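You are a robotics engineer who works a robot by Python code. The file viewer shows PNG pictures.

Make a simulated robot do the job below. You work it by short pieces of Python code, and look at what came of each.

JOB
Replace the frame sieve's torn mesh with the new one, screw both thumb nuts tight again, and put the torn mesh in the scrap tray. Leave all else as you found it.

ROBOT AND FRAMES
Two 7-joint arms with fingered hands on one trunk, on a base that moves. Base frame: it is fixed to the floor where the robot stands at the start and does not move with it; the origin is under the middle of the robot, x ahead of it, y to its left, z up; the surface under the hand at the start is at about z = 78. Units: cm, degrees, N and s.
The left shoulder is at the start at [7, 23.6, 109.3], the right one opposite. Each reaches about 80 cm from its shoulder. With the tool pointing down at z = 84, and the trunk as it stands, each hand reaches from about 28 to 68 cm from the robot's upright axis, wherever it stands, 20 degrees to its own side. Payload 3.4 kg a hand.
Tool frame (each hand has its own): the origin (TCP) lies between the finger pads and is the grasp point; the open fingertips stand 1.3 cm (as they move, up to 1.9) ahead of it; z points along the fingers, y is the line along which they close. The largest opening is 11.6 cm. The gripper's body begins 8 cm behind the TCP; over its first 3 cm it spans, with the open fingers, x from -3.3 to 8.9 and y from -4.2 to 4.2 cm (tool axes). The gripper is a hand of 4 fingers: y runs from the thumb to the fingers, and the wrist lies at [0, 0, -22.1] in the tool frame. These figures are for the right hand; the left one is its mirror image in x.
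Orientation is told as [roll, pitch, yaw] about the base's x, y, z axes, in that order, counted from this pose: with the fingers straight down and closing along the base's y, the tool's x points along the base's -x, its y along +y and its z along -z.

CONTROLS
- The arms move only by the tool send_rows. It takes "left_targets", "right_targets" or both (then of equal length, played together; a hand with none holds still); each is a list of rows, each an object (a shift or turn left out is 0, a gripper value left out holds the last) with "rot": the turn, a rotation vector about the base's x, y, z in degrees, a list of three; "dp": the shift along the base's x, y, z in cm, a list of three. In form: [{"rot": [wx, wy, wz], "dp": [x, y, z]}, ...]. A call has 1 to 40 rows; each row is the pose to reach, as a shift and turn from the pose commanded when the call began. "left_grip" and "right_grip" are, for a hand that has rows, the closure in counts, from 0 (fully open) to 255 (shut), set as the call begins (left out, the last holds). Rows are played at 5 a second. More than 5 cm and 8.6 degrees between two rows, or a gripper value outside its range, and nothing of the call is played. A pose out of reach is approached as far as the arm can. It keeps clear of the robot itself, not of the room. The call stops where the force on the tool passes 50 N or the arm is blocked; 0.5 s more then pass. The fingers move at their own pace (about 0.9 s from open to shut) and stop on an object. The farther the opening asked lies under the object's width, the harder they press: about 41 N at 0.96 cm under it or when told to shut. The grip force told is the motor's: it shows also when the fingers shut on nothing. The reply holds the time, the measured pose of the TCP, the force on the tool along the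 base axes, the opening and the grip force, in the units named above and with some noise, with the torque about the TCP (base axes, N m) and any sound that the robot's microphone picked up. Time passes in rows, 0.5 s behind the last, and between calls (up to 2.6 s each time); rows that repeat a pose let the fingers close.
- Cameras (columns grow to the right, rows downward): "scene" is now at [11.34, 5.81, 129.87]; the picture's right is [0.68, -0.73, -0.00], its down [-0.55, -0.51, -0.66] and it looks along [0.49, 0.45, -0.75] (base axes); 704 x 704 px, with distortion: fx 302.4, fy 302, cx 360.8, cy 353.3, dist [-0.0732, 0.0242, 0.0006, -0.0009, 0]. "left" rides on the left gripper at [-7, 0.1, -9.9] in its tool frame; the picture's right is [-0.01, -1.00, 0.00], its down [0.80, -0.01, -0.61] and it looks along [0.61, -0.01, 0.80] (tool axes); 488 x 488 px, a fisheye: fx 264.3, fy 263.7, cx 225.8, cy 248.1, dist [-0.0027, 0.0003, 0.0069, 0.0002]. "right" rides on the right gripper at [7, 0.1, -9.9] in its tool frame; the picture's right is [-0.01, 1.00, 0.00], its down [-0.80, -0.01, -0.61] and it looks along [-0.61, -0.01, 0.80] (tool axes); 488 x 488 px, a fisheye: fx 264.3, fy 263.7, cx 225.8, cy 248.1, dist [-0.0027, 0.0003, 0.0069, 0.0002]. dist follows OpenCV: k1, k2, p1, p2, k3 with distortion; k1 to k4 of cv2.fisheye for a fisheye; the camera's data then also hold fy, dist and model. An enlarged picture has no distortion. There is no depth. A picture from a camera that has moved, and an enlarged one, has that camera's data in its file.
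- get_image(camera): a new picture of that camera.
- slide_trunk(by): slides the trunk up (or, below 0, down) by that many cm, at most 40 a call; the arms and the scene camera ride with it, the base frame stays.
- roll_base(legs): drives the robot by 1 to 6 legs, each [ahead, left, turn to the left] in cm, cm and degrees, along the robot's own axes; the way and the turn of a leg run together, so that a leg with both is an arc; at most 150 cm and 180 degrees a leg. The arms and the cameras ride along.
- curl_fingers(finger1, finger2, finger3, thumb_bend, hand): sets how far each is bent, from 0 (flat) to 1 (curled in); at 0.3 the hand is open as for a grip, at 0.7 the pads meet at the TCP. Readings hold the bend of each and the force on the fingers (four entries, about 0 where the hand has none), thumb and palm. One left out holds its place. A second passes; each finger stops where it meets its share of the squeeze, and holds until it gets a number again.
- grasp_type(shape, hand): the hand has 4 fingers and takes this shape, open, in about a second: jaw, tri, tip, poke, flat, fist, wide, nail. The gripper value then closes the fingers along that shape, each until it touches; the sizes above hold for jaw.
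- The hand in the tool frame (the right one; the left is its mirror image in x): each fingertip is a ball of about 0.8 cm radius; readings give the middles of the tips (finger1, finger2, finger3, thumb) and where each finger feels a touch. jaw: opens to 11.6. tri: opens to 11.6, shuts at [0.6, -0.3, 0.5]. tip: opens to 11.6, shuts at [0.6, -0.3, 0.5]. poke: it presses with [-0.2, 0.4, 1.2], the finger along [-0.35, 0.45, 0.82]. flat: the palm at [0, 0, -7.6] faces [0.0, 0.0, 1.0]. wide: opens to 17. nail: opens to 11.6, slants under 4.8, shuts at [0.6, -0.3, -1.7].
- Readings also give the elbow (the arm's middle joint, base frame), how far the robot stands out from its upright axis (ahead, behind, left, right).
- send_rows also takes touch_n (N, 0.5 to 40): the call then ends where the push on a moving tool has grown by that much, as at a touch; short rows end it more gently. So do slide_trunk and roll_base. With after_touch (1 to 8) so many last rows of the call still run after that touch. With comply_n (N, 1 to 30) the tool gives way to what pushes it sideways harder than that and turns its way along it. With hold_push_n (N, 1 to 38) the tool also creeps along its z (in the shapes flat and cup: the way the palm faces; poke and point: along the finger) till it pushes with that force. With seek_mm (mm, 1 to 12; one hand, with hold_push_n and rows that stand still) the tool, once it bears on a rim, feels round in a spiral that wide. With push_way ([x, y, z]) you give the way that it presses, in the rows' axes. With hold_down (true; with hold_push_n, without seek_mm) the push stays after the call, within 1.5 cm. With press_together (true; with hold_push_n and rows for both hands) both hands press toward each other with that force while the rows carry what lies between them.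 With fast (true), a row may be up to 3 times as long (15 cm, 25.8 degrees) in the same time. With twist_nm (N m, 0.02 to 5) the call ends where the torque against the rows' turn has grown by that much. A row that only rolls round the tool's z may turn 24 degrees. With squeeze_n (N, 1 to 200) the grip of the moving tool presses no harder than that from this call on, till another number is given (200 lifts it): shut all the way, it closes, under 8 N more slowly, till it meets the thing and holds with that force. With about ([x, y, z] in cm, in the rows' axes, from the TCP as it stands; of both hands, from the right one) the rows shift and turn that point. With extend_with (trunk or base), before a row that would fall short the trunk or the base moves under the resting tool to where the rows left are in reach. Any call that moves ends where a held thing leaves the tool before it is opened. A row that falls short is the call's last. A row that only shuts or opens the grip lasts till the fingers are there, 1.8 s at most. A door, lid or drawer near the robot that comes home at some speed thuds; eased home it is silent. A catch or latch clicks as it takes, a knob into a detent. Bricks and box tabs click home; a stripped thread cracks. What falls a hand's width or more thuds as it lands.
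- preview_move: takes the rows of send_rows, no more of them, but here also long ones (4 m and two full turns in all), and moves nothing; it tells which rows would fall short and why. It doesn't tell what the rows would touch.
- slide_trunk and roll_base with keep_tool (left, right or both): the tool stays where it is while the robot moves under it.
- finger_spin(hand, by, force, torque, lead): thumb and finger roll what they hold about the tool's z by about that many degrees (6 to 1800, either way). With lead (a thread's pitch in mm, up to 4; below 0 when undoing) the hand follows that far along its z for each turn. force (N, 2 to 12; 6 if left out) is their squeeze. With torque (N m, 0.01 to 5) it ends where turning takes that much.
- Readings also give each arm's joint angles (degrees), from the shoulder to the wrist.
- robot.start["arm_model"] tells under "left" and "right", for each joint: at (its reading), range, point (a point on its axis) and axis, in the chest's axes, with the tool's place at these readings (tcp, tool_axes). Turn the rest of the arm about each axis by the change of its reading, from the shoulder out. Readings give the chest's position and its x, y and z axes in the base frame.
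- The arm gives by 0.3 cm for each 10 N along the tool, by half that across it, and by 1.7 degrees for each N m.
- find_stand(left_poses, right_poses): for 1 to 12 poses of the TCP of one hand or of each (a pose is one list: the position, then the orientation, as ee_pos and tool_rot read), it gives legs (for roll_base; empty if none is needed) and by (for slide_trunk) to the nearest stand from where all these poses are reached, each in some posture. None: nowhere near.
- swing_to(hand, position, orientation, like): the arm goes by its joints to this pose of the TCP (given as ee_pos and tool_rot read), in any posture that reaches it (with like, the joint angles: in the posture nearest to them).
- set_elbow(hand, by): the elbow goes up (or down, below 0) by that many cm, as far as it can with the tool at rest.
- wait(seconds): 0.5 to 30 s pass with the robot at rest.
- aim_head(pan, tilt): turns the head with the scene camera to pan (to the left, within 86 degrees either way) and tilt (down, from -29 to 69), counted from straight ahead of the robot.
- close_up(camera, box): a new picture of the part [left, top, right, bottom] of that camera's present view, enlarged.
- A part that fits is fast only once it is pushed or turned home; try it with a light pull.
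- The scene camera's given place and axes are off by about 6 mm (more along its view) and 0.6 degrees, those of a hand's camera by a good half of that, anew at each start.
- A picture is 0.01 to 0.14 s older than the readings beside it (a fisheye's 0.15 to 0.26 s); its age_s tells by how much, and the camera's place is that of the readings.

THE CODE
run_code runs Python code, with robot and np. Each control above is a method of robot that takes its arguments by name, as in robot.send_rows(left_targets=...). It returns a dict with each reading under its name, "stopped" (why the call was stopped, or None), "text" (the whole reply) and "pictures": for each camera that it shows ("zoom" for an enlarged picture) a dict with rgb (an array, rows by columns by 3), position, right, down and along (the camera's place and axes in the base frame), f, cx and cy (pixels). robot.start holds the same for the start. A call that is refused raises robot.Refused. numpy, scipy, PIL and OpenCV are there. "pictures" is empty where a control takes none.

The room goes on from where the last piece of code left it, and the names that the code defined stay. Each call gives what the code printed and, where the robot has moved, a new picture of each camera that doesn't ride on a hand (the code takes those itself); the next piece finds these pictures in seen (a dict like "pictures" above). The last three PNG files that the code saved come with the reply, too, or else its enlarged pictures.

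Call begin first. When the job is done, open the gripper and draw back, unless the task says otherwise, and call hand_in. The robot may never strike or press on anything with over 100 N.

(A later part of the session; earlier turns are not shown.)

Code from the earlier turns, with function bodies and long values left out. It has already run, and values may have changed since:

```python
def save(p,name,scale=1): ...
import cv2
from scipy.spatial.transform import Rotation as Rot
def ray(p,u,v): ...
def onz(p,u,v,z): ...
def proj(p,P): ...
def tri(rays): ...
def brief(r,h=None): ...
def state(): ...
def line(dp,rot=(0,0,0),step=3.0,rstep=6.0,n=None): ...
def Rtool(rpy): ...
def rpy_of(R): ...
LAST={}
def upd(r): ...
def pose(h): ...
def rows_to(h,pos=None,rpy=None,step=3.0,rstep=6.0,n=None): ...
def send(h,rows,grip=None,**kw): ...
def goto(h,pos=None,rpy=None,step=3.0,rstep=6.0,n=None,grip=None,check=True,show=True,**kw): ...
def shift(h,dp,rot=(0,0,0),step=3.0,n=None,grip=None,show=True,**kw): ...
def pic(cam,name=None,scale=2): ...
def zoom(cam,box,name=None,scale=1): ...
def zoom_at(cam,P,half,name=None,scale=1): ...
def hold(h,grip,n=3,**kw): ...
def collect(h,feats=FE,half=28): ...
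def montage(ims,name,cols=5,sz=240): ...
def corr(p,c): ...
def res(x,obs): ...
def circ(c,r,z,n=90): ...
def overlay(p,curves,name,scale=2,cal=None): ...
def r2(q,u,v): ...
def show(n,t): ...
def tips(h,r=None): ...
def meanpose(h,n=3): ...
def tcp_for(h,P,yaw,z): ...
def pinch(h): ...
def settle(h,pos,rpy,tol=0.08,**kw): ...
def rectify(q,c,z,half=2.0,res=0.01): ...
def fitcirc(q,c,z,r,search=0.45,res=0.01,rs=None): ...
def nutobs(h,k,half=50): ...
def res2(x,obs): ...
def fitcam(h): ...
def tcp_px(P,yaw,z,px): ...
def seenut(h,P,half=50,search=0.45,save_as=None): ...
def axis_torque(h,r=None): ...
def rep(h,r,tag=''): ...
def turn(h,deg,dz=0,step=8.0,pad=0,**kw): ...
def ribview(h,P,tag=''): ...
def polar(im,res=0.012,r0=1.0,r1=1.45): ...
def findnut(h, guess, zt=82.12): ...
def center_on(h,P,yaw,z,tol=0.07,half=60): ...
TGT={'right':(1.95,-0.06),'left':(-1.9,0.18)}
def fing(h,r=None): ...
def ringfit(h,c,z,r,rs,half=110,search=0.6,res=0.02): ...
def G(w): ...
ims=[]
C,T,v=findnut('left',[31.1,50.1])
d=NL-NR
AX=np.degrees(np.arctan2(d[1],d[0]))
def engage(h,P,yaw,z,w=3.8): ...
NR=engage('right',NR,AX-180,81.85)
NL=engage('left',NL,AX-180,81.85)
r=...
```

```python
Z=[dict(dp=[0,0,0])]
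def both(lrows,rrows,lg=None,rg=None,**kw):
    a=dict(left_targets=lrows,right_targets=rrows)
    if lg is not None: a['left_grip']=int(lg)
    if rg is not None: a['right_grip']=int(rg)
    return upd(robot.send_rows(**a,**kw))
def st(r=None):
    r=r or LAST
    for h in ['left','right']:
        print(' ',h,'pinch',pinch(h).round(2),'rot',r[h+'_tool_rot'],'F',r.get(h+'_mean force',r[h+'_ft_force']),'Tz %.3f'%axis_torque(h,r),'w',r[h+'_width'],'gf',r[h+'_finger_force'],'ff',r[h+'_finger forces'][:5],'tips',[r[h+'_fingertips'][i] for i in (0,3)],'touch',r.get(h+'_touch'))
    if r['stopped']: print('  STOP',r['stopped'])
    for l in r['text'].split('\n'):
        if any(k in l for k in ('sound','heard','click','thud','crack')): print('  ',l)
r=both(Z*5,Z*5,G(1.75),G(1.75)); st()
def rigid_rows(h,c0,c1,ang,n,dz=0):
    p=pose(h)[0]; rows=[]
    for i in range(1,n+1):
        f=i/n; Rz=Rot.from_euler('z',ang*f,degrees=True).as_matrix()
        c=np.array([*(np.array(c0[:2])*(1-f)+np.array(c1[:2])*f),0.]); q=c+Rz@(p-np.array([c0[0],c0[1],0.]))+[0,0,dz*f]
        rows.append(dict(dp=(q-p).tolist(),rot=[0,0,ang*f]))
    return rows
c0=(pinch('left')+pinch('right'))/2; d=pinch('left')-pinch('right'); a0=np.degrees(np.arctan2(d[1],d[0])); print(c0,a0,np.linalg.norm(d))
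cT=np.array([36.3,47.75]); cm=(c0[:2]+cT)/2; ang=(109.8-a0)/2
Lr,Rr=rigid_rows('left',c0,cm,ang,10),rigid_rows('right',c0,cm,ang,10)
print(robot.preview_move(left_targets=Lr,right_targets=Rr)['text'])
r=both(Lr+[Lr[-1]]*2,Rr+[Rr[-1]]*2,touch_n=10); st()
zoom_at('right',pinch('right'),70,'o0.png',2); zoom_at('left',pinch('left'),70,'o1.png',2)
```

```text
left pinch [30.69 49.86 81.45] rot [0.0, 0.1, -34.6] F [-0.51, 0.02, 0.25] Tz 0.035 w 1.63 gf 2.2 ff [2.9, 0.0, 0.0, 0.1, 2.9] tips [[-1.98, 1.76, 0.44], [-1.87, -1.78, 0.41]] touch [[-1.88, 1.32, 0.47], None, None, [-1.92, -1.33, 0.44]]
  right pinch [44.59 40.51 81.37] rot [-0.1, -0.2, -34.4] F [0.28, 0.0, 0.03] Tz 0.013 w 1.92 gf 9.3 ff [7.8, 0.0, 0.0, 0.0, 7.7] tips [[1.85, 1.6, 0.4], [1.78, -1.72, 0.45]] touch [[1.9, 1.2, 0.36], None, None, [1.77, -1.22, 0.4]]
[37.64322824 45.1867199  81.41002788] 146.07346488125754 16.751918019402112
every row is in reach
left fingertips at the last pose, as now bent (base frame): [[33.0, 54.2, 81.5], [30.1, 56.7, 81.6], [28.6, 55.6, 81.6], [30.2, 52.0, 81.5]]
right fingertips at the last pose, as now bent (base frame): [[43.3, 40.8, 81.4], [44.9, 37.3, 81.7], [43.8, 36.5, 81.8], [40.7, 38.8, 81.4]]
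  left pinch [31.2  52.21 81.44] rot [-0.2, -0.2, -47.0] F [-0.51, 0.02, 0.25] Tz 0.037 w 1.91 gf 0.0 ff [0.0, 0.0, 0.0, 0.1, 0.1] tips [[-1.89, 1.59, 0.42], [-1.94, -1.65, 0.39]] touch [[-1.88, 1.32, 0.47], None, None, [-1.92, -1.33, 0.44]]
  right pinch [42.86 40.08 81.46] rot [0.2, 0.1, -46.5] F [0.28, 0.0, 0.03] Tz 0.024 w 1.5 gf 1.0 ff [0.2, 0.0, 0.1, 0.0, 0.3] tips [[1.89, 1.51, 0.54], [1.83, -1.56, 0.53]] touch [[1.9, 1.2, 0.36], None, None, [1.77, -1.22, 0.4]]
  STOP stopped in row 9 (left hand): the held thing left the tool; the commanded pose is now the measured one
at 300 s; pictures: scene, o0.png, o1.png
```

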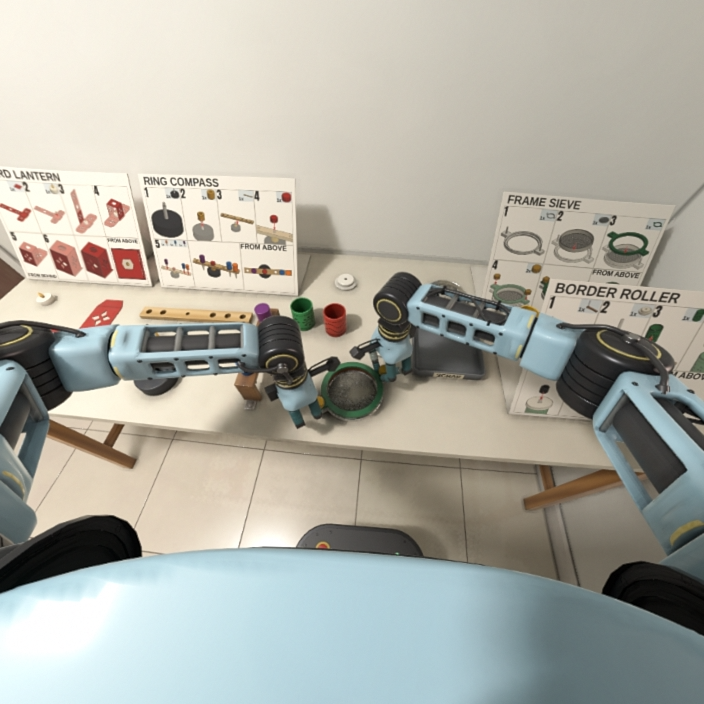

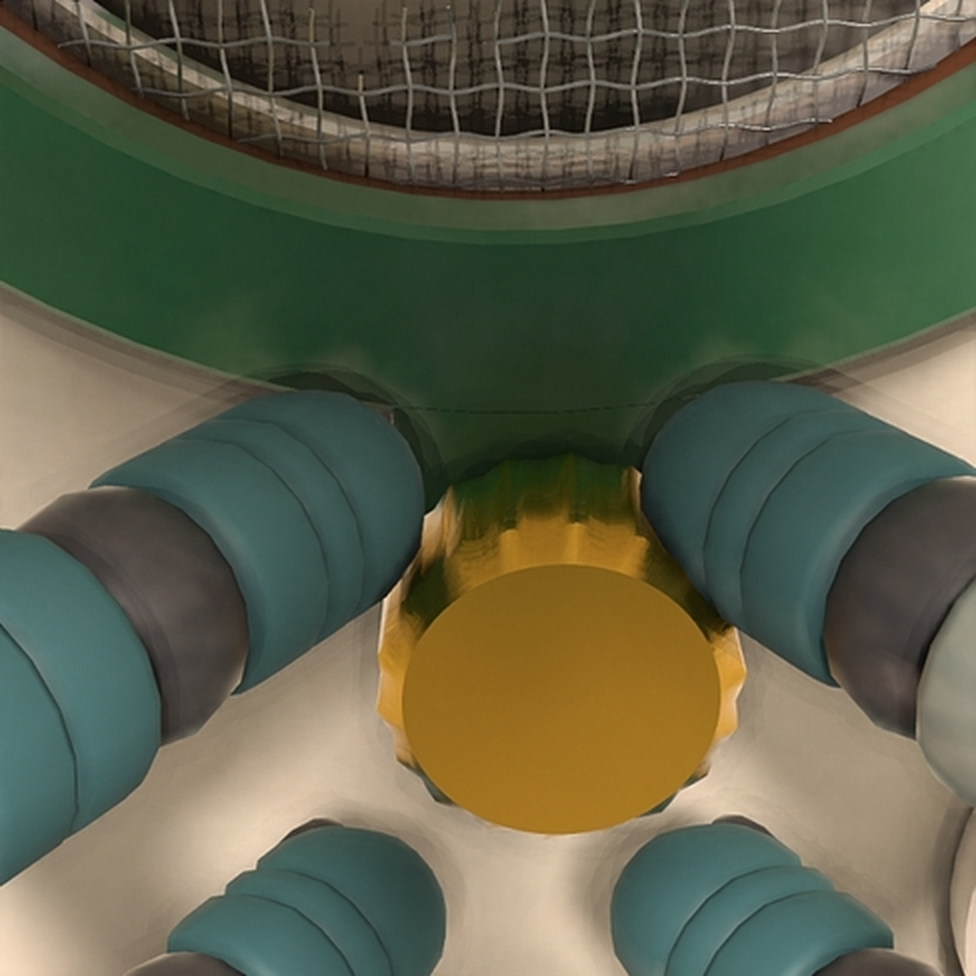

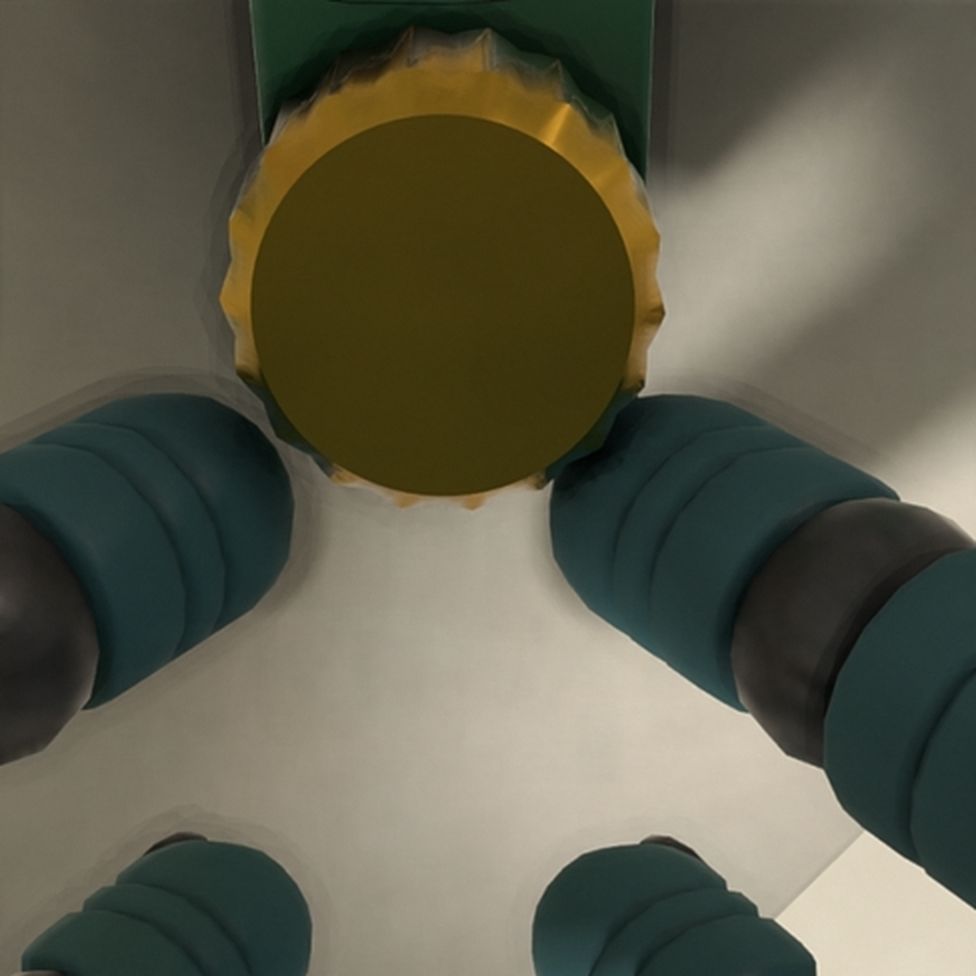

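```python
r=both(Z*3,Z*3,G(3.8),G(3.8))
r=both(line([0,0,3.5],n=4),line([0,0,3.5],n=4))
ims=[]
C,T,v=findnut('right',pinch('right')); NR=C; ims.append(v)
C,T,v=findnut('left',pinch('left')); NL=C; ims.append(v)
d=NL-NR; AX=np.degrees(np.arctan2(d[1],d[0])); print(np.linalg.norm(d),AX,(NL+NR)/2)
def center_on(h,P,yaw,z,tol=0.1,half=60,gain=0.7):
    for k in range(4):
        C,T,v=seenut(h,P,half=half)
        e=np.array([T[0]-TGT[h][0],T[1]-TGT[h][1],0]); dp=pose(h)[1]@e; dp[2]=z-pose(h)[0][2]
        if np.hypot(*e[:2])<tol and abs(dp[2])<0.13: break
        shift(h,dp*gain,n=2,show=False); P=C
    return C
NR=engage('right',NR,AX-180,82.2)
def s1(h,tag=''):
    r=LAST; print(tag,'t',r['clock'],'pinch',pinch(h).round(2),'yaw',r[h+'_tool_rot'][2],'F',r[h+'_mean force'] if r.get('_mean') else r[h+'_ft_force'],'Tz %.3f'%axis_torque(h,r),'ff',[r[h+'_finger forces'][i] for i in (0,4)],'tips',[r[h+'_fingertips'][i] for i in (0,3)],'touch',[t for t in (r.get(h+'_touch') or []) if t], r['stopped'] or '')
def upd(r):
    LAST.clear(); LAST.update({k:v for k,v in r.items() if k not in('pictures',)}); LAST['_mean']='left_mean force' in r or 'right_mean force' in r; return r
hold('right',G(1.45),5); s1('right','grip')
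for i in range(3):
    shift('right',[0,0,-0.15],n=1,show=False); s1('right','push')
    upd(robot.wait(seconds=0.5)); s1('right','  wait')
for i in range(2):
    upd(robot.wait(seconds=1)); s1('right','  wait')
zoom_at('right',NR,70,'o0.png',2)
hold('right',G(3.6),4)
```

```text
right nut world [43.66 39.22 82.12] r=1.1 tool [ 0.8  -0.1   3.33]
left nut world [32.3  51.07 82.12] r=1.1 tool [-3.55 -0.06  3.27]
16.419995414690543 133.79786304528702 [37.98045422 45.14572193 82.12      ]
right nut world [43.64 39.25 82.12] r=1.1 tool [1.83 0.23 2.11]
right nut world [43.56 39.28 82.12] r=1.1 tool [ 2.12 -0.2  -0.03]
right nut world [43.59 39.25 82.12] r=1.1 tool [ 1.89 -0.31  0.07]
right nut world [43.6  39.21 82.12] r=1.1 tool [ 1.91 -0.01  0.14]
grip t 312.7 pinch [43.63 39.22 81.85] yaw -46.4 F [0.15, 0.01, 0.51] Tz -0.018 ff [11.4, 11.2] tips [[1.89, 1.51, 0.35], [1.95, -1.37, 0.27]] touch [[1.9, 1.33, 0.33], [1.88, -1.19, 0.36]] 
push t 313.5 pinch [43.6  39.18 81.69] yaw -46.4 F [-0.5, -0.1, 1.8] Tz 0.022 ff [6.1, 6.0] tips [[1.97, 1.64, 0.43], [1.96, -1.37, 0.43]] touch [[1.91, 1.31, 0.41], [1.89, -1.26, 0.41]] 
  wait t 314.0 pinch [43.62 39.14 81.63] yaw -46.4 F [0.42, -0.22, 2.18] Tz 0.023 ff [1.9, 2.1] tips [[1.95, 1.72, 0.42], [1.85, -1.51, 0.51]] touch [[1.87, 1.33, 0.46], [1.96, -1.21, 0.45]] 
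push t 314.8 pinch [43.54 39.06 81.55] yaw -46.4 F [-0.1, -0.9, 1.1] Tz -0.033 ff [3.8, 4.2] tips [[1.87, 1.53, 0.55], [1.95, -1.47, 0.38]] touch [[1.84, 1.29, 0.47], [1.85, -1.19, 0.38]] 
  wait t 315.3 pinch [43.54 39.07 81.56] yaw -46.4 F [-0.21, -0.51, 0.76] Tz -0.010 ff [2.0, 2.2] tips [[1.87, 1.53, 0.55], [1.96, -1.56, 0.55]] touch [[1.91, 1.21, 0.51], [1.92, -1.22, 0.51]] 
push t 316.1 pinch [43.56 39.02 81.41] yaw -46.4 F [-0.1, -0.3, 1.4] Tz -0.005 ff [3.3, 3.5] tips [[1.87, 1.53, 0.55], [1.91, -1.4, 0.4]] touch [[1.92, 1.4, 0.39], [1.91, -1.22, 0.55]] 
  wait t 316.6 pinch [43.55 39.04 81.4 ] yaw -46.4 F [0.17, 0.01, 1.18] Tz 0.032 ff [1.4, 1.6] tips [[1.93, 1.73, 0.53], [1.91, -1.49, 0.51]] touch [[1.88, 1.4, 0.43], [1.91, -1.21, 0.51]] 
  wait t 317.6 pinch [43.55 39.05 81.4 ] yaw -46.4 F [0.11, -0.39, 0.9] Tz -0.004 ff [1.5, 1.7] tips [[1.93, 1.73, 0.53], [1.91, -1.49, 0.51]] touch [[1.87, 1.32, 0.46], [1.93, -1.2, 0.52]] 
  wait t 318.6 pinch [43.55 39.05 81.4 ] yaw -46.4 F [0.28, -0.33, 0.78] Tz 0.020 ff [1.5, 1.7] tips [[1.93, 1.73, 0.53], [1.91, -1.49, 0.51]] touch [[1.89, 1.31, 0.48], [1.97, -1.23, 0.46]]
at 320 s; pictures: scene, o0.png
```

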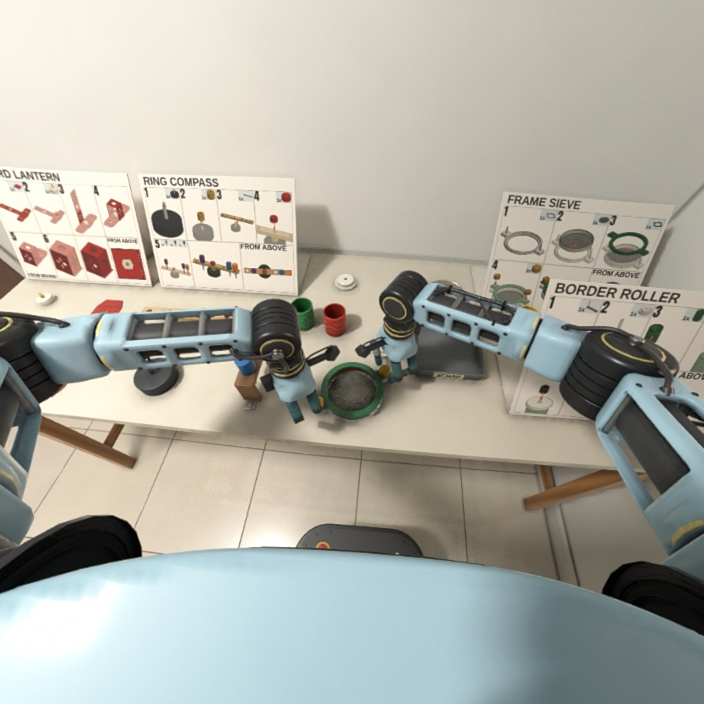

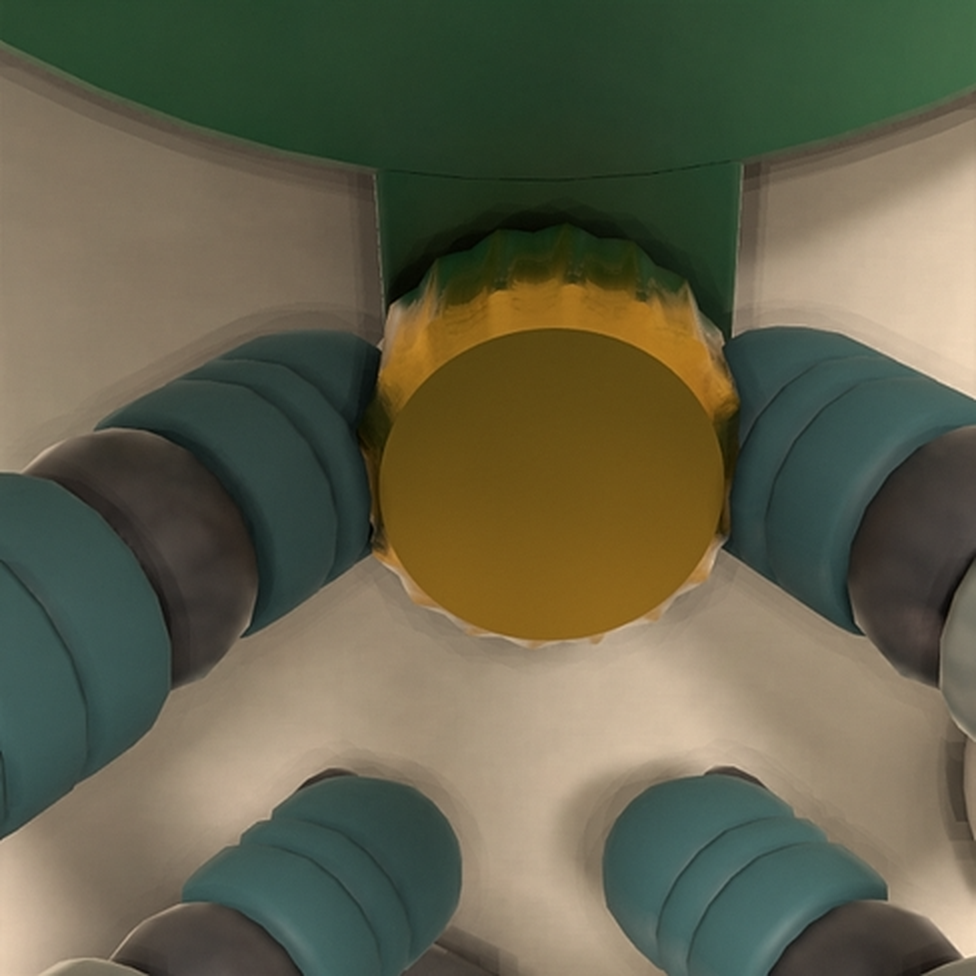

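```python
shift('right',[0,0,0.3],n=2,show=False)
NR=center_on('right',NR,AX-180,82.1)
hold('right',255,4,squeeze_n=16); s1('right','grip')
for i in range(3):
    upd(robot.wait(seconds=0.5)); s1('right','  wait')
for i in range(3):
    shift('right',[0,0,-0.12],n=1,show=False); s1('right','push')
    upd(robot.wait(seconds=0.5)); s1('right','  wait')
for i in range(2):
    upd(robot.wait(seconds=1)); s1('right','  wait')
zoom_at('right',NR,70,'o0.png',2)
hold('right',G(3.6),4); print(LAST['right_fingertips'])
```

```text
right nut world [43.57 39.14 82.12] r=1.1 tool [ 1.98 -0.03  0.12]
right nut world [43.49 39.26 82.12] r=1.1 tool [ 1.99  0.07 -0.02]
right nut world [43.68 39.17 82.12] r=1.1 tool [1.85 0.06 0.14]
right nut world [43.58 39.21 82.12] r=1.1 tool [ 1.99 -0.13 -0.23]
grip t 327.7 pinch [43.86 39.19 81.53] yaw -46.5 F [0.21, 0.0, 0.02] Tz 0.013 ff [5.2, 4.8] tips [[1.91, 1.5, 0.34], [1.96, -1.56, 0.4]] touch [[1.91, 1.24, 0.45], [1.91, -1.27, 0.41]] 
  wait t 328.2 pinch [43.86 39.19 81.51] yaw -46.5 F [0.5, -0.15, 0.53] Tz 0.005 ff [14.3, 13.9] tips [[1.89, 1.45, 0.38], [1.85, -1.51, 0.28]] touch [[1.83, 1.23, 0.43], [1.87, -1.32, 0.31]] 
  wait t 328.7 pinch [43.86 39.19 81.51] yaw -46.5 F [0.28, 0.38, 0.05] Tz 0.019 ff [14.0, 14.1] tips [[1.89, 1.45, 0.38], [1.85, -1.51, 0.28]] touch [[1.88, 1.16, 0.39], [1.84, -1.31, 0.41]] 
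  wait t 329.2 pinch [43.86 39.19 81.53] yaw -46.5 F [0.07, -0.08, 0.0] Tz -0.000 ff [14.0, 14.1] tips [[1.89, 1.45, 0.38], [1.85, -1.51, 0.28]] touch [[1.86, 1.24, 0.4], [1.98, -1.29, 0.26]] 
push t 329.7 pinch [43.7  39.32 81.63] yaw -46.5 F [0.1, -0.9, 3.0] Tz 0.010 ff [14.3, 14.7] tips [[1.89, 1.45, 0.38], [1.85, -1.51, 0.28]] touch [[1.75, 1.13, 0.41], [1.85, -1.28, 0.29]] 
  wait t 330.3 pinch [43.69 39.33 81.6 ] yaw -46.5 F [0.29, -0.98, 2.45] Tz 0.001 ff [14.2, 14.6] tips [[1.89, 1.45, 0.38], [1.85, -1.51, 0.28]] touch [[1.73, 1.26, 0.4], [1.93, -1.26, 0.29]] 
push t 330.6 pinch [43.69 39.33 81.58] yaw -46.5 F [-0.3, -0.1, 4.1] Tz 0.095 ff [0.1, 0.0] tips [[1.89, 1.45, 0.38], [1.85, -1.51, 0.28]] touch [] 
  wait t 331.2 pinch [43.73 39.31 81.44] yaw -46.5 F [-0.15, -0.15, 1.75] Tz 0.066 ff [14.1, 14.4] tips [[1.89, 1.45, 0.38], [1.85, -1.51, 0.28]] touch [[1.84, 1.19, 0.45], [1.83, -1.29, 0.33]] 
push t 332.3 pinch [43.83 39.44 81.27] yaw -46.4 F [-0.3, 0.4, 0.2] Tz 0.031 ff [14.3, 13.8] tips [[1.89, 1.45, 0.38], [1.85, -1.51, 0.28]] touch [[1.73, 1.2, 0.48], [1.92, -1.29, 0.34]] 
  wait t 332.8 pinch [43.71 39.22 81.18] yaw -46.6 F [-0.16, 0.11, 4.2] Tz 0.049 ff [13.8, 13.4] tips [[1.89, 1.45, 0.38], [1.85, -1.51, 0.28]] touch [[1.94, 1.14, 0.4], [1.87, -1.28, 0.28]] 
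  wait t 333.8 pinch [43.72 39.21 81.13] yaw -46.6 F [-0.11, 0.19, 1.41] Tz 0.001 ff [14.2, 14.4] tips [[1.89, 1.45, 0.38], [1.85, -1.51, 0.28]] touch [[1.84, 1.23, 0.39], [1.94, -1.37, 0.29]] 
  wait t 334.8 pinch [43.72 39.21 81.13] yaw -46.6 F [-0.21, -0.35, 0.91] Tz -0.017 ff [14.3, 14.4] tips [[1.89, 1.45, 0.38], [1.85, -1.51, 0.28]] touch [[1.94, 1.12, 0.37], [1.87, -1.28, 0.3]] 
[[1.97, 2.62, 0.42], [-1.9, 2.64, 0.43], [-1.92, -2.6, 0.48], [1.89, -2.59, 0.42]]
at 337 s; pictures: scene, o0.png
```

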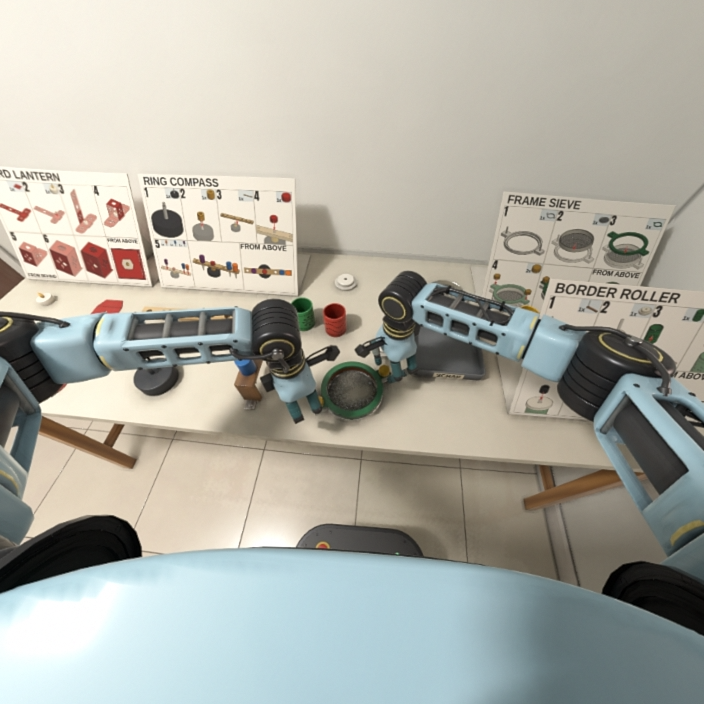

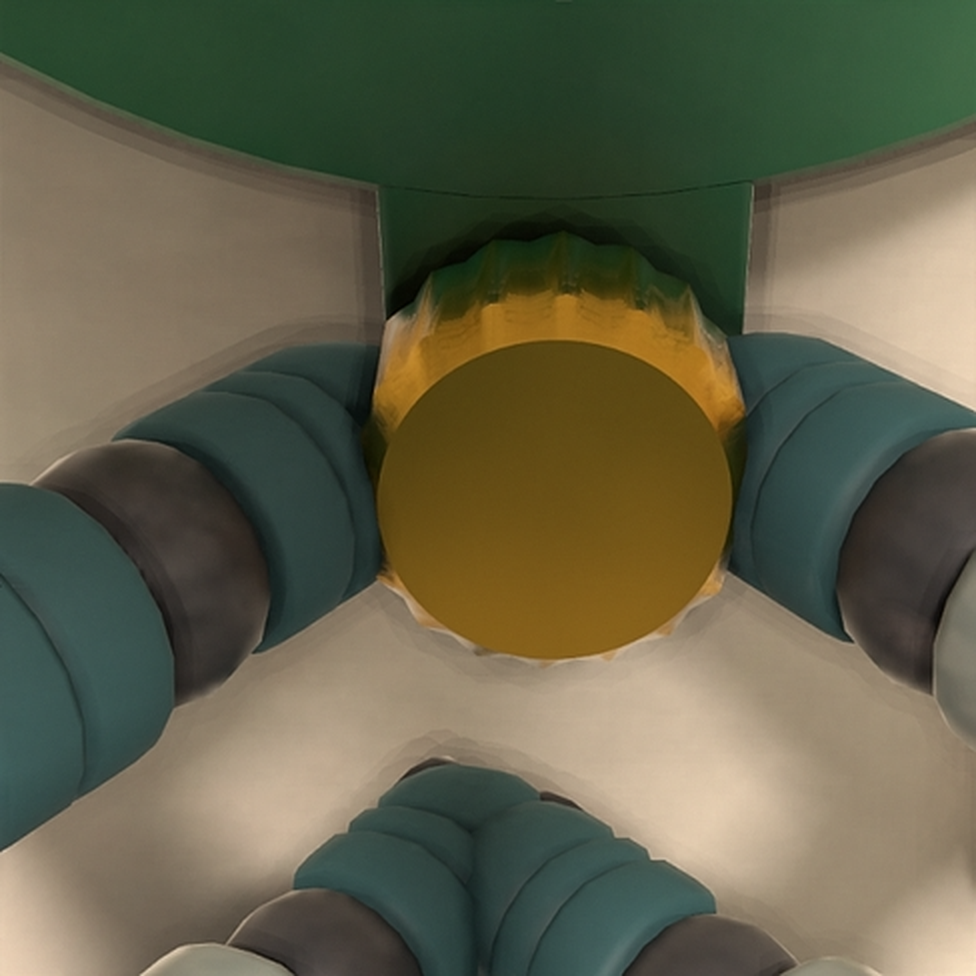

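```python
shift('right',[0,0,0.45],n=2,show=False)
NR=center_on('right',NR,AX-180,81.95)
ims=[]
def ribview(h,P,tag='',half=2.6):
    z=zoom_at(h,P,70); q=corr(z,h)
    C,rr,vis=fitcirc(q,P,P[2],1.1,search=0.6,rs=[1.06,1.08,1.1,1.12,1.14,1.16])
    im=rectify(q,C,P[2],half,half/200); cv2.putText(im,tag,(5,25),0,0.8,(255,0,0),2); ims.append(im)
    p,R=pose(h); print('   nut',C.round(2),rr,'tool',(R.T@(C-p)).round(2)); return C
ribview('right',NR,'open')
hold('right',255,6,squeeze_n=16); s1('right','grip'); ribview('right',NR,'0')
for i in range(2):
    turn('right',6); s1('right','turn'); ribview('right',NR,str(6*(i+1)))
hold('right',G(3.6),4); ribview('right',NR,'open')
montage(ims,'m.png',cols=3,sz=400)
```

```text
right nut world [43.6  39.18 82.12] r=1.1 tool [ 2.   -0.14  0.12]
right nut world [43.63 39.28 82.12] r=1.12 tool [ 1.98 -0.12 -0.22]
   nut [43.62 39.29 82.12] 1.12 tool [ 2.   -0.12 -0.22]
grip t 342.1 pinch [43.8  39.29 81.48] yaw -46.6 F [-0.11, 0.06, 0.11] Tz -0.031 ff [6.2, 5.7] tips [[1.92, 1.49, 0.3], [1.85, -1.43, 0.32]] touch [[1.76, 1.26, 0.28], [1.9, -1.31, 0.33]] 
   nut [43.64 39.28 82.12] 1.12 tool [ 2.   -0.12 -0.19]
turn t 342.9 pinch [43.62 39.33 81.53] yaw -40.5 F [0.6, -0.2, -1.1] Tz -0.035 ff [12.7, 12.5] tips [[1.91, 1.41, 0.33], [1.96, -1.41, 0.29]] touch [[2.0, 1.28, 0.27], [1.95, -1.31, 0.33]] 
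   nut [43.55 39.29 82.12] 1.12 tool [ 1.92 -0.07 -0.14]
turn t 343.6 pinch [43.68 39.23 81.47] yaw -34.3 F [1.3, 0.3, -0.4] Tz -0.031 ff [13.7, 13.0] tips [[1.91, 1.41, 0.33], [1.92, -1.52, 0.27]] touch [[1.9, 1.33, 0.36], [1.99, -1.3, 0.27]] 
   nut [43.57 39.34 82.12] 1.1 tool [ 2.05  0.03 -0.2 ]
   nut [43.59 39.36 82.12] 1.1 tool [ 2.02  0.03 -0.15]
at 345 s; pictures: scene, m.png
```

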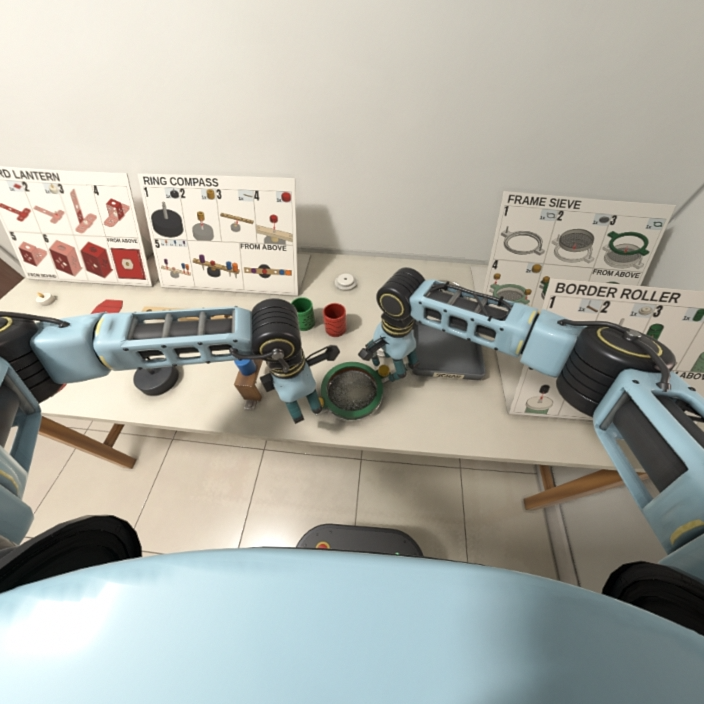

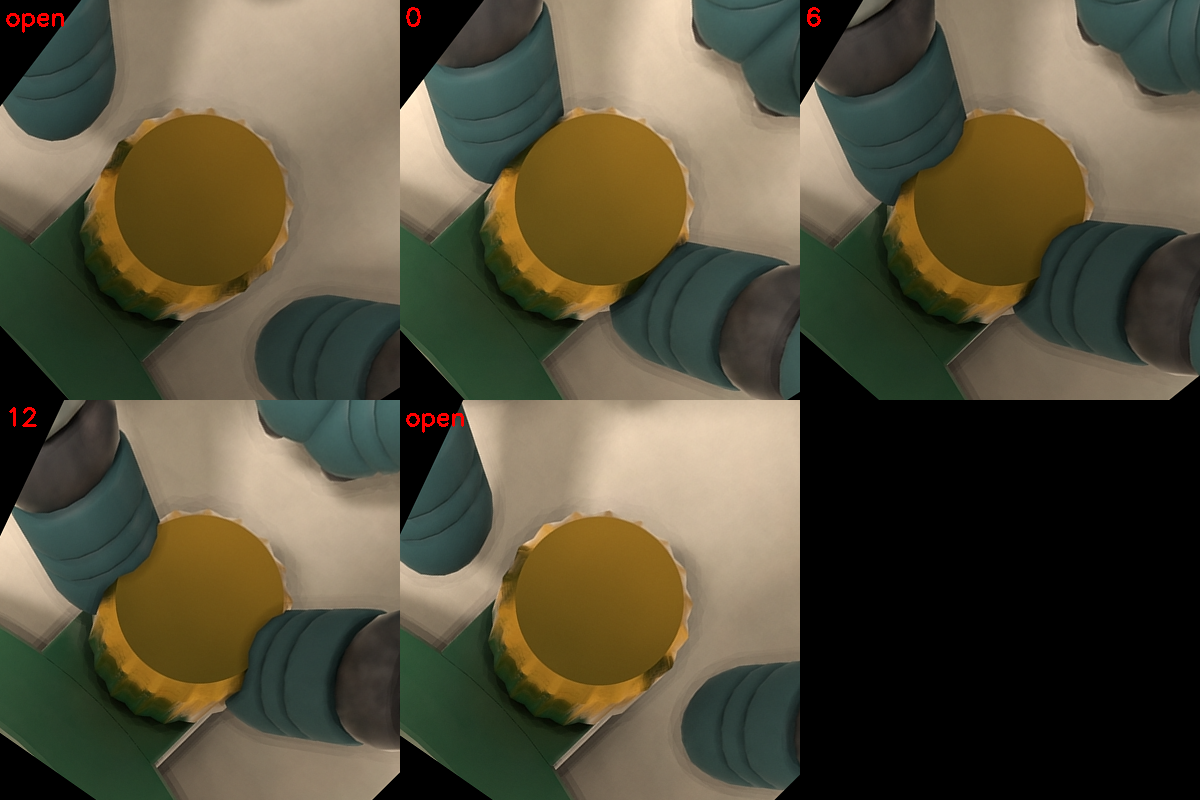

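```python
ims=[]
turn('right',-27)
NR=center_on('right',NR,None,81.97)
hold('right',255,8,squeeze_n=24); s1('right','R grip24'); ribview('right',NR,'R24')
upd(robot.wait(seconds=1)); s1('right','  wait'); ribview('right',NR,'R24')
hold('right',G(3.6),4)
C,T,v=findnut('left',NL); NL=C
d=NL-NR; AX=np.degrees(np.arctan2(d[1],d[0])); print(AX)
NL=engage('left',NL,AX-180,81.97)
hold('left',255,8,squeeze_n=24); s1('left','L grip24'); ribview('left',NL,'L24')
upd(robot.wait(seconds=1)); s1('left','  wait'); ribview('left',NL,'L24')
hold('left',G(3.6),4)
montage(ims,'m.png',cols=2,sz=400)
```

```text
right nut world [43.5  39.36 82.12] r=1.1 tool [ 2.06 -0.07 -0.33]
right nut world [43.63 39.33 82.12] r=1.1 tool [ 1.83 -0.03 -0.04]
right nut world [43.56 39.25 82.12] r=1.1 tool [ 1.96 -0.04 -0.27]
R grip24 t 351.9 pinch [43.56 39.19 81.67] yaw -61.1 F [0.39, -0.34, 0.19] Tz 0.043 ff [0.0, 6.0] tips [[1.93, 0.8, 0.39], [2.01, -0.8, 0.42]] touch [[2.43, -0.93, 1.34]] stopped in row 8 (right hand): the held thing left the tool; the commanded pose is now the measured one
   nut [44.05 39.42 82.12] 1.06 tool [1.86 0.54 0.  ]
  wait t 352.9 pinch [43.57 39.16 81.36] yaw -61.1 F [-0.51, -0.13, 1.28] Tz -0.010 ff [0.1, 0.2] tips [[1.91, 0.54, 0.38], [1.89, -0.37, 0.34]] touch [] 
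   nut [42.96 38.84 82.12] 1.06 tool [ 1.91 -0.69 -0.31]
left nut world [31.36 52.14 82.12] r=1.1 tool [-2.12 -0.02  3.26]
133.43153771950756
left nut world [31.81 51.71 82.12] r=1.08 tool [-2.4   0.13  2.18]
left nut world [31.45 52.13 82.12] r=1.12 tool [-1.28  0.06 -0.35]
left nut world [31.05 52.51 82.12] r=1.12 tool [-1.19  0.24 -0.1 ]
left nut world [30.9  52.56 82.12] r=1.1 tool [-1.6  -0.03 -0.18]
left nut world [30.85 52.7  82.12] r=1.1 tool [-1.64  0.35 -0.09]
L grip24 t 366.0 pinch [30.84 52.55 81.52] yaw -46.9 F [0.16, 0.08, 0.06] Tz 0.047 ff [20.6, 20.3] tips [[-1.88, 1.88, 0.42], [-1.82, -1.61, 0.23]] touch [[-1.96, 1.49, 0.43], [-1.94, -1.27, 0.31]] 
   nut [30.76 52.61 82.12] 1.1 tool [-1.8  -0.02 -0.15]
  wait t 367.0 pinch [30.83 52.55 81.52] yaw -46.9 F [-0.06, 0.02, 0.05] Tz 0.041 ff [20.6, 20.3] tips [[-1.88, 1.88, 0.42], [-1.82, -1.61, 0.23]] touch [[-1.94, 1.48, 0.36], [-1.95, -1.19, 0.36]] 
   nut [30.76 52.61 82.12] 1.1 tool [-1.81 -0.01 -0.15]
at 369 s; pictures: scene, m.png
```

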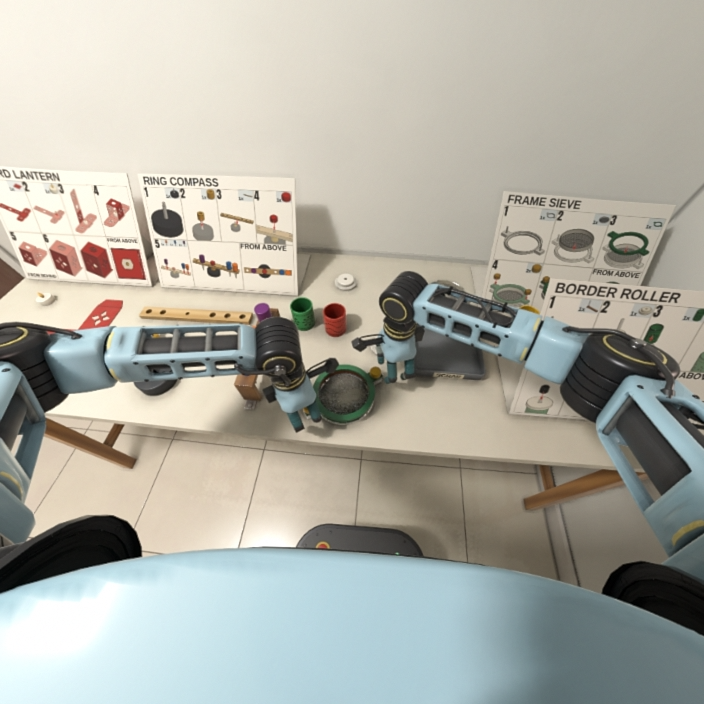

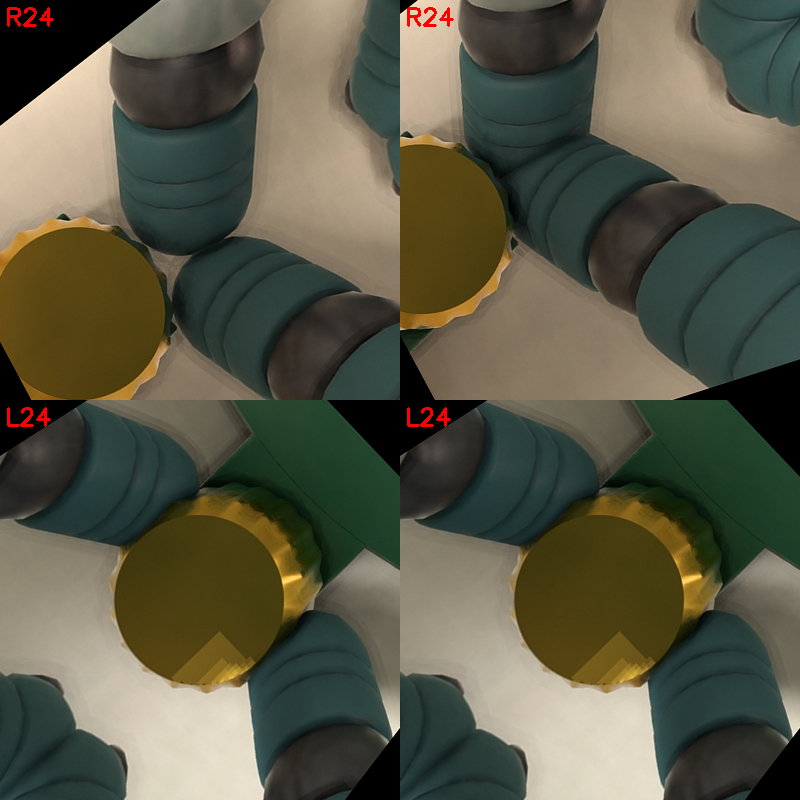

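```python
shift('right',[0,0,3.5],step=1,show=False,touch_n=10); 
hold('right',G(4.0),3)
ims=[]
C,T,v=findnut('right',[42.2,40.6]); NR=C; ims.append(v)
C,T,v=seenut('left',NL); NL=C; ims.append(v)
d=NL-NR; AX=np.degrees(np.arctan2(d[1],d[0])); U=d/np.linalg.norm(d); print(np.linalg.norm(d),AX,(NL+NR)/2)
def hold_ear(h,N,z=80.78,inward=0.75,sq=18):
    sgn=1 if h=='left' else -1
    p,R=pose(h)
    C,T,v=seenut(h,N)
    # wanted: nut at tool x = PX -/+ inward (pinch nearer the ring)
    want=np.array([TGT[h][0]+sgn*inward,TGT[h][1],0])
    e=np.array([T[0],T[1],0])-want; dp=R@e; dp[2]=0
    shift(h,dp,n=2,show=False)
    r=shift(h,[0,0,z-pose(h)[0][2]],step=0.3,touch_n=5,show=False); s1(h,'down')
    if r['stopped']: return r
    r=hold(h,255,8,squeeze_n=sq); s1(h,'ear'); return r
r=hold_ear('left',NL)
upd(robot.wait(seconds=1.5)); s1('left','wait'); print(LAST['left_fingertips'])
zoom_at('left',NL,70,'o1.png',2)
zoom_at('scene',[35,48,82],70,'z1.png')
```

```text
right nut world [42.61 41.13 82.12] r=1.12 tool [ 3.97 -0.03  3.28]
left nut world [30.77 52.57 82.12] r=1.1 tool [-1.67  0.18 -0.09]
16.466283905143996 135.98480089725726 [36.68909068 46.85079184 82.12      ]
left nut world [30.77 52.57 82.12] r=1.1 tool [-1.67  0.18 -0.09]
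down t 375.7 pinch [31.05 51.98 80.43] yaw -46.9 F [-0.2, 0.6, 0.1] Tz -0.025 ff [0.1, 0.0] tips [[-1.97, 2.66, 0.54], [-1.89, -2.76, 0.48]] touch [] 
ear t 378.0 pinch [31.12 52.22 80.28] yaw -46.9 F [0.01, -0.07, 0.05] Tz 0.021 ff [15.0, 15.0] tips [[-1.89, 1.74, 0.37], [-1.89, -1.26, 0.26]] touch [[-1.87, 1.31, 0.35], [-1.88, -1.06, 0.33]] 
wait t 379.5 pinch [31.12 52.22 80.28] yaw -46.9 F [-0.14, 0.07, 0.1] Tz 0.031 ff [15.1, 15.1] tips [[-1.89, 1.74, 0.37], [-1.89, -1.26, 0.26]] touch [[-1.89, 1.39, 0.44], [-1.86, -1.09, 0.23]] 
[[-1.89, 1.74, 0.37], [1.96, 0.33, 0.41], [1.94, -0.56, 0.37], [-1.89, -1.26, 0.26]]
at 380 s; pictures: scene, o1.png, z1.png
```

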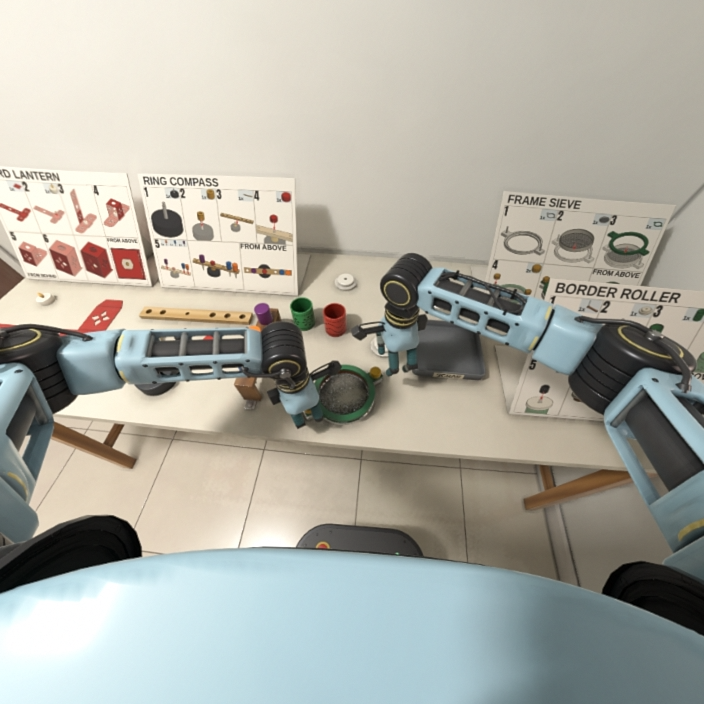

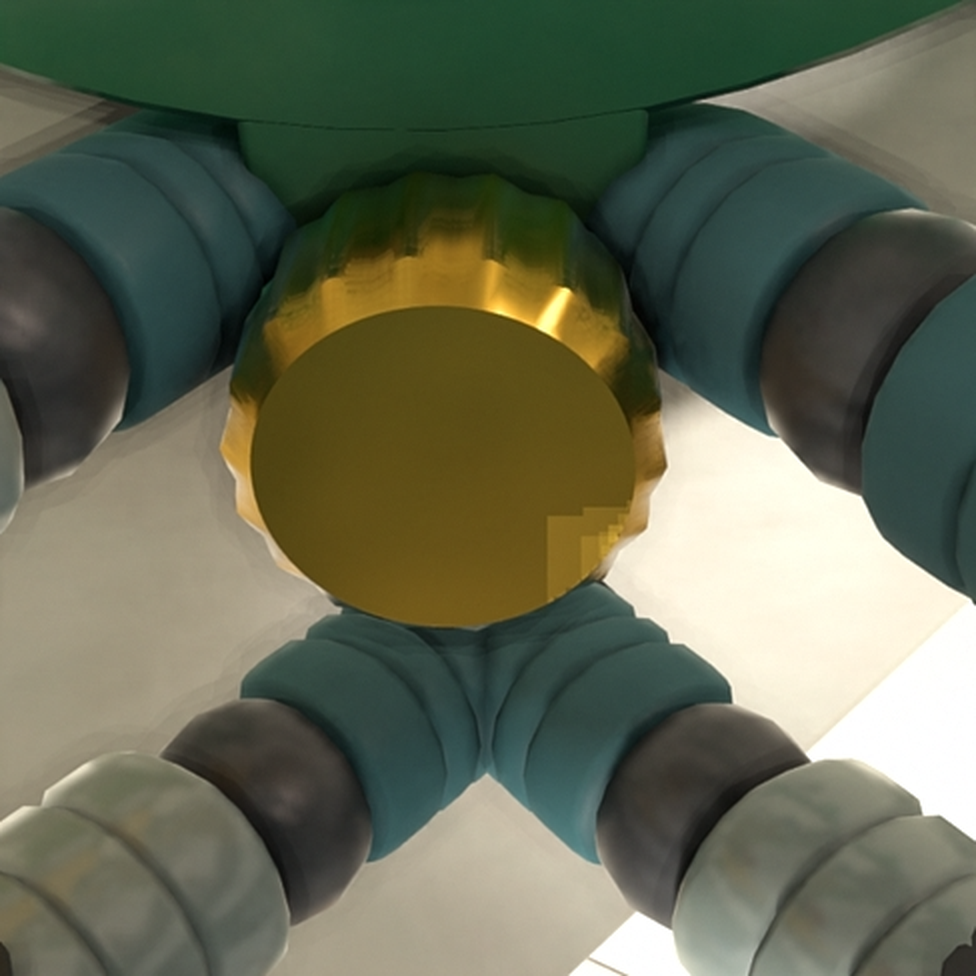

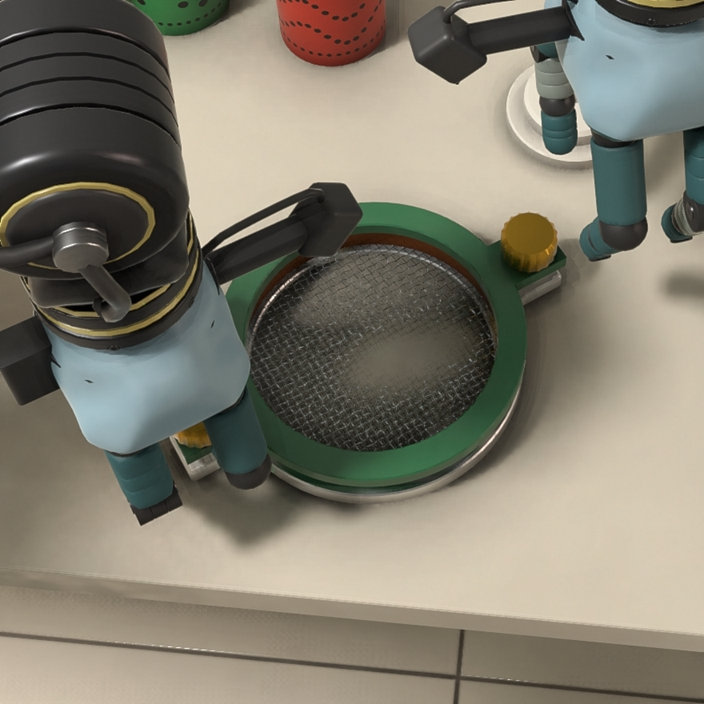

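```python
r=hold('left',255,8,squeeze_n=24); s1('left','ear24'); print(LAST['left_fingertips'],LAST['left_finger_force'])
upd(robot.wait(seconds=1.0)); s1('left','wait')
C,T,v=findnut('right',NR); NR=C
TGT['right']=(2.0,-0.06)
NR=engage('right',NR,AX-180,81.95)
s1('left'); s1('right')
zoom_at('scene',[37,46,86],90,'z1.png')
```

```text
ear24 t 381.2 pinch [31.17 52.08 80.38] yaw -46.3 F [-0.11, 0.39, -0.21] Tz 0.026 ff [19.8, 19.8] tips [[-1.93, 1.52, 0.28], [-1.9, -1.24, 0.3]] touch [[-1.95, 1.35, 0.28], [-1.92, -0.97, 0.27]] 
[[-1.93, 1.52, 0.28], [1.96, 0.33, 0.41], [1.95, -0.31, 0.28], [-1.9, -1.24, 0.3]] 23.4
wait t 382.2 pinch [31.17 52.09 80.36] yaw -46.3 F [0.27, -0.04, 0.12] Tz -0.013 ff [19.9, 19.8] tips [[-1.93, 1.52, 0.28], [-1.9, -1.24, 0.3]] touch [[-1.86, 1.37, 0.28], [-1.89, -1.04, 0.34]] 
right nut world [42.14 41.08 82.12] r=1.12 tool [ 4.16 -0.46  3.28]
right nut world [42.13 41.04 82.12] r=1.1 tool [1.98 0.01 2.31]
right nut world [42.11 41.   82.12] r=1.12 tool [ 1.87 -0.06 -0.15]
right nut world [42.1  41.01 82.12] r=1.1 tool [ 1.98 -0.27 -0.26]
right nut world [41.93 41.06 82.12] r=1.1 tool [ 2.24 -0.15 -0.29]
right nut world [42.09 41.07 82.12] r=1.1 tool [ 1.99  0.05 -0.15]
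 t 391.2 pinch [31.17 52.09 80.36] yaw -46.3 F [-0.5, -0.6, -0.4] Tz 0.015 ff [20.0, 19.9] tips [[-1.93, 1.52, 0.28], [-1.9, -1.24, 0.3]] touch [[-1.89, 1.46, 0.36], [-1.9, -0.98, 0.34]] 
 t 391.2 pinch [42.06 40.94 81.51] yaw -44.4 F [-0.2, 0.5, 0.0] Tz -0.026 ff [0.0, 0.0] tips [[1.83, 2.79, 0.4], [1.78, -2.69, 0.36]] touch []
at 391 s; pictures: scene, z1.png
```

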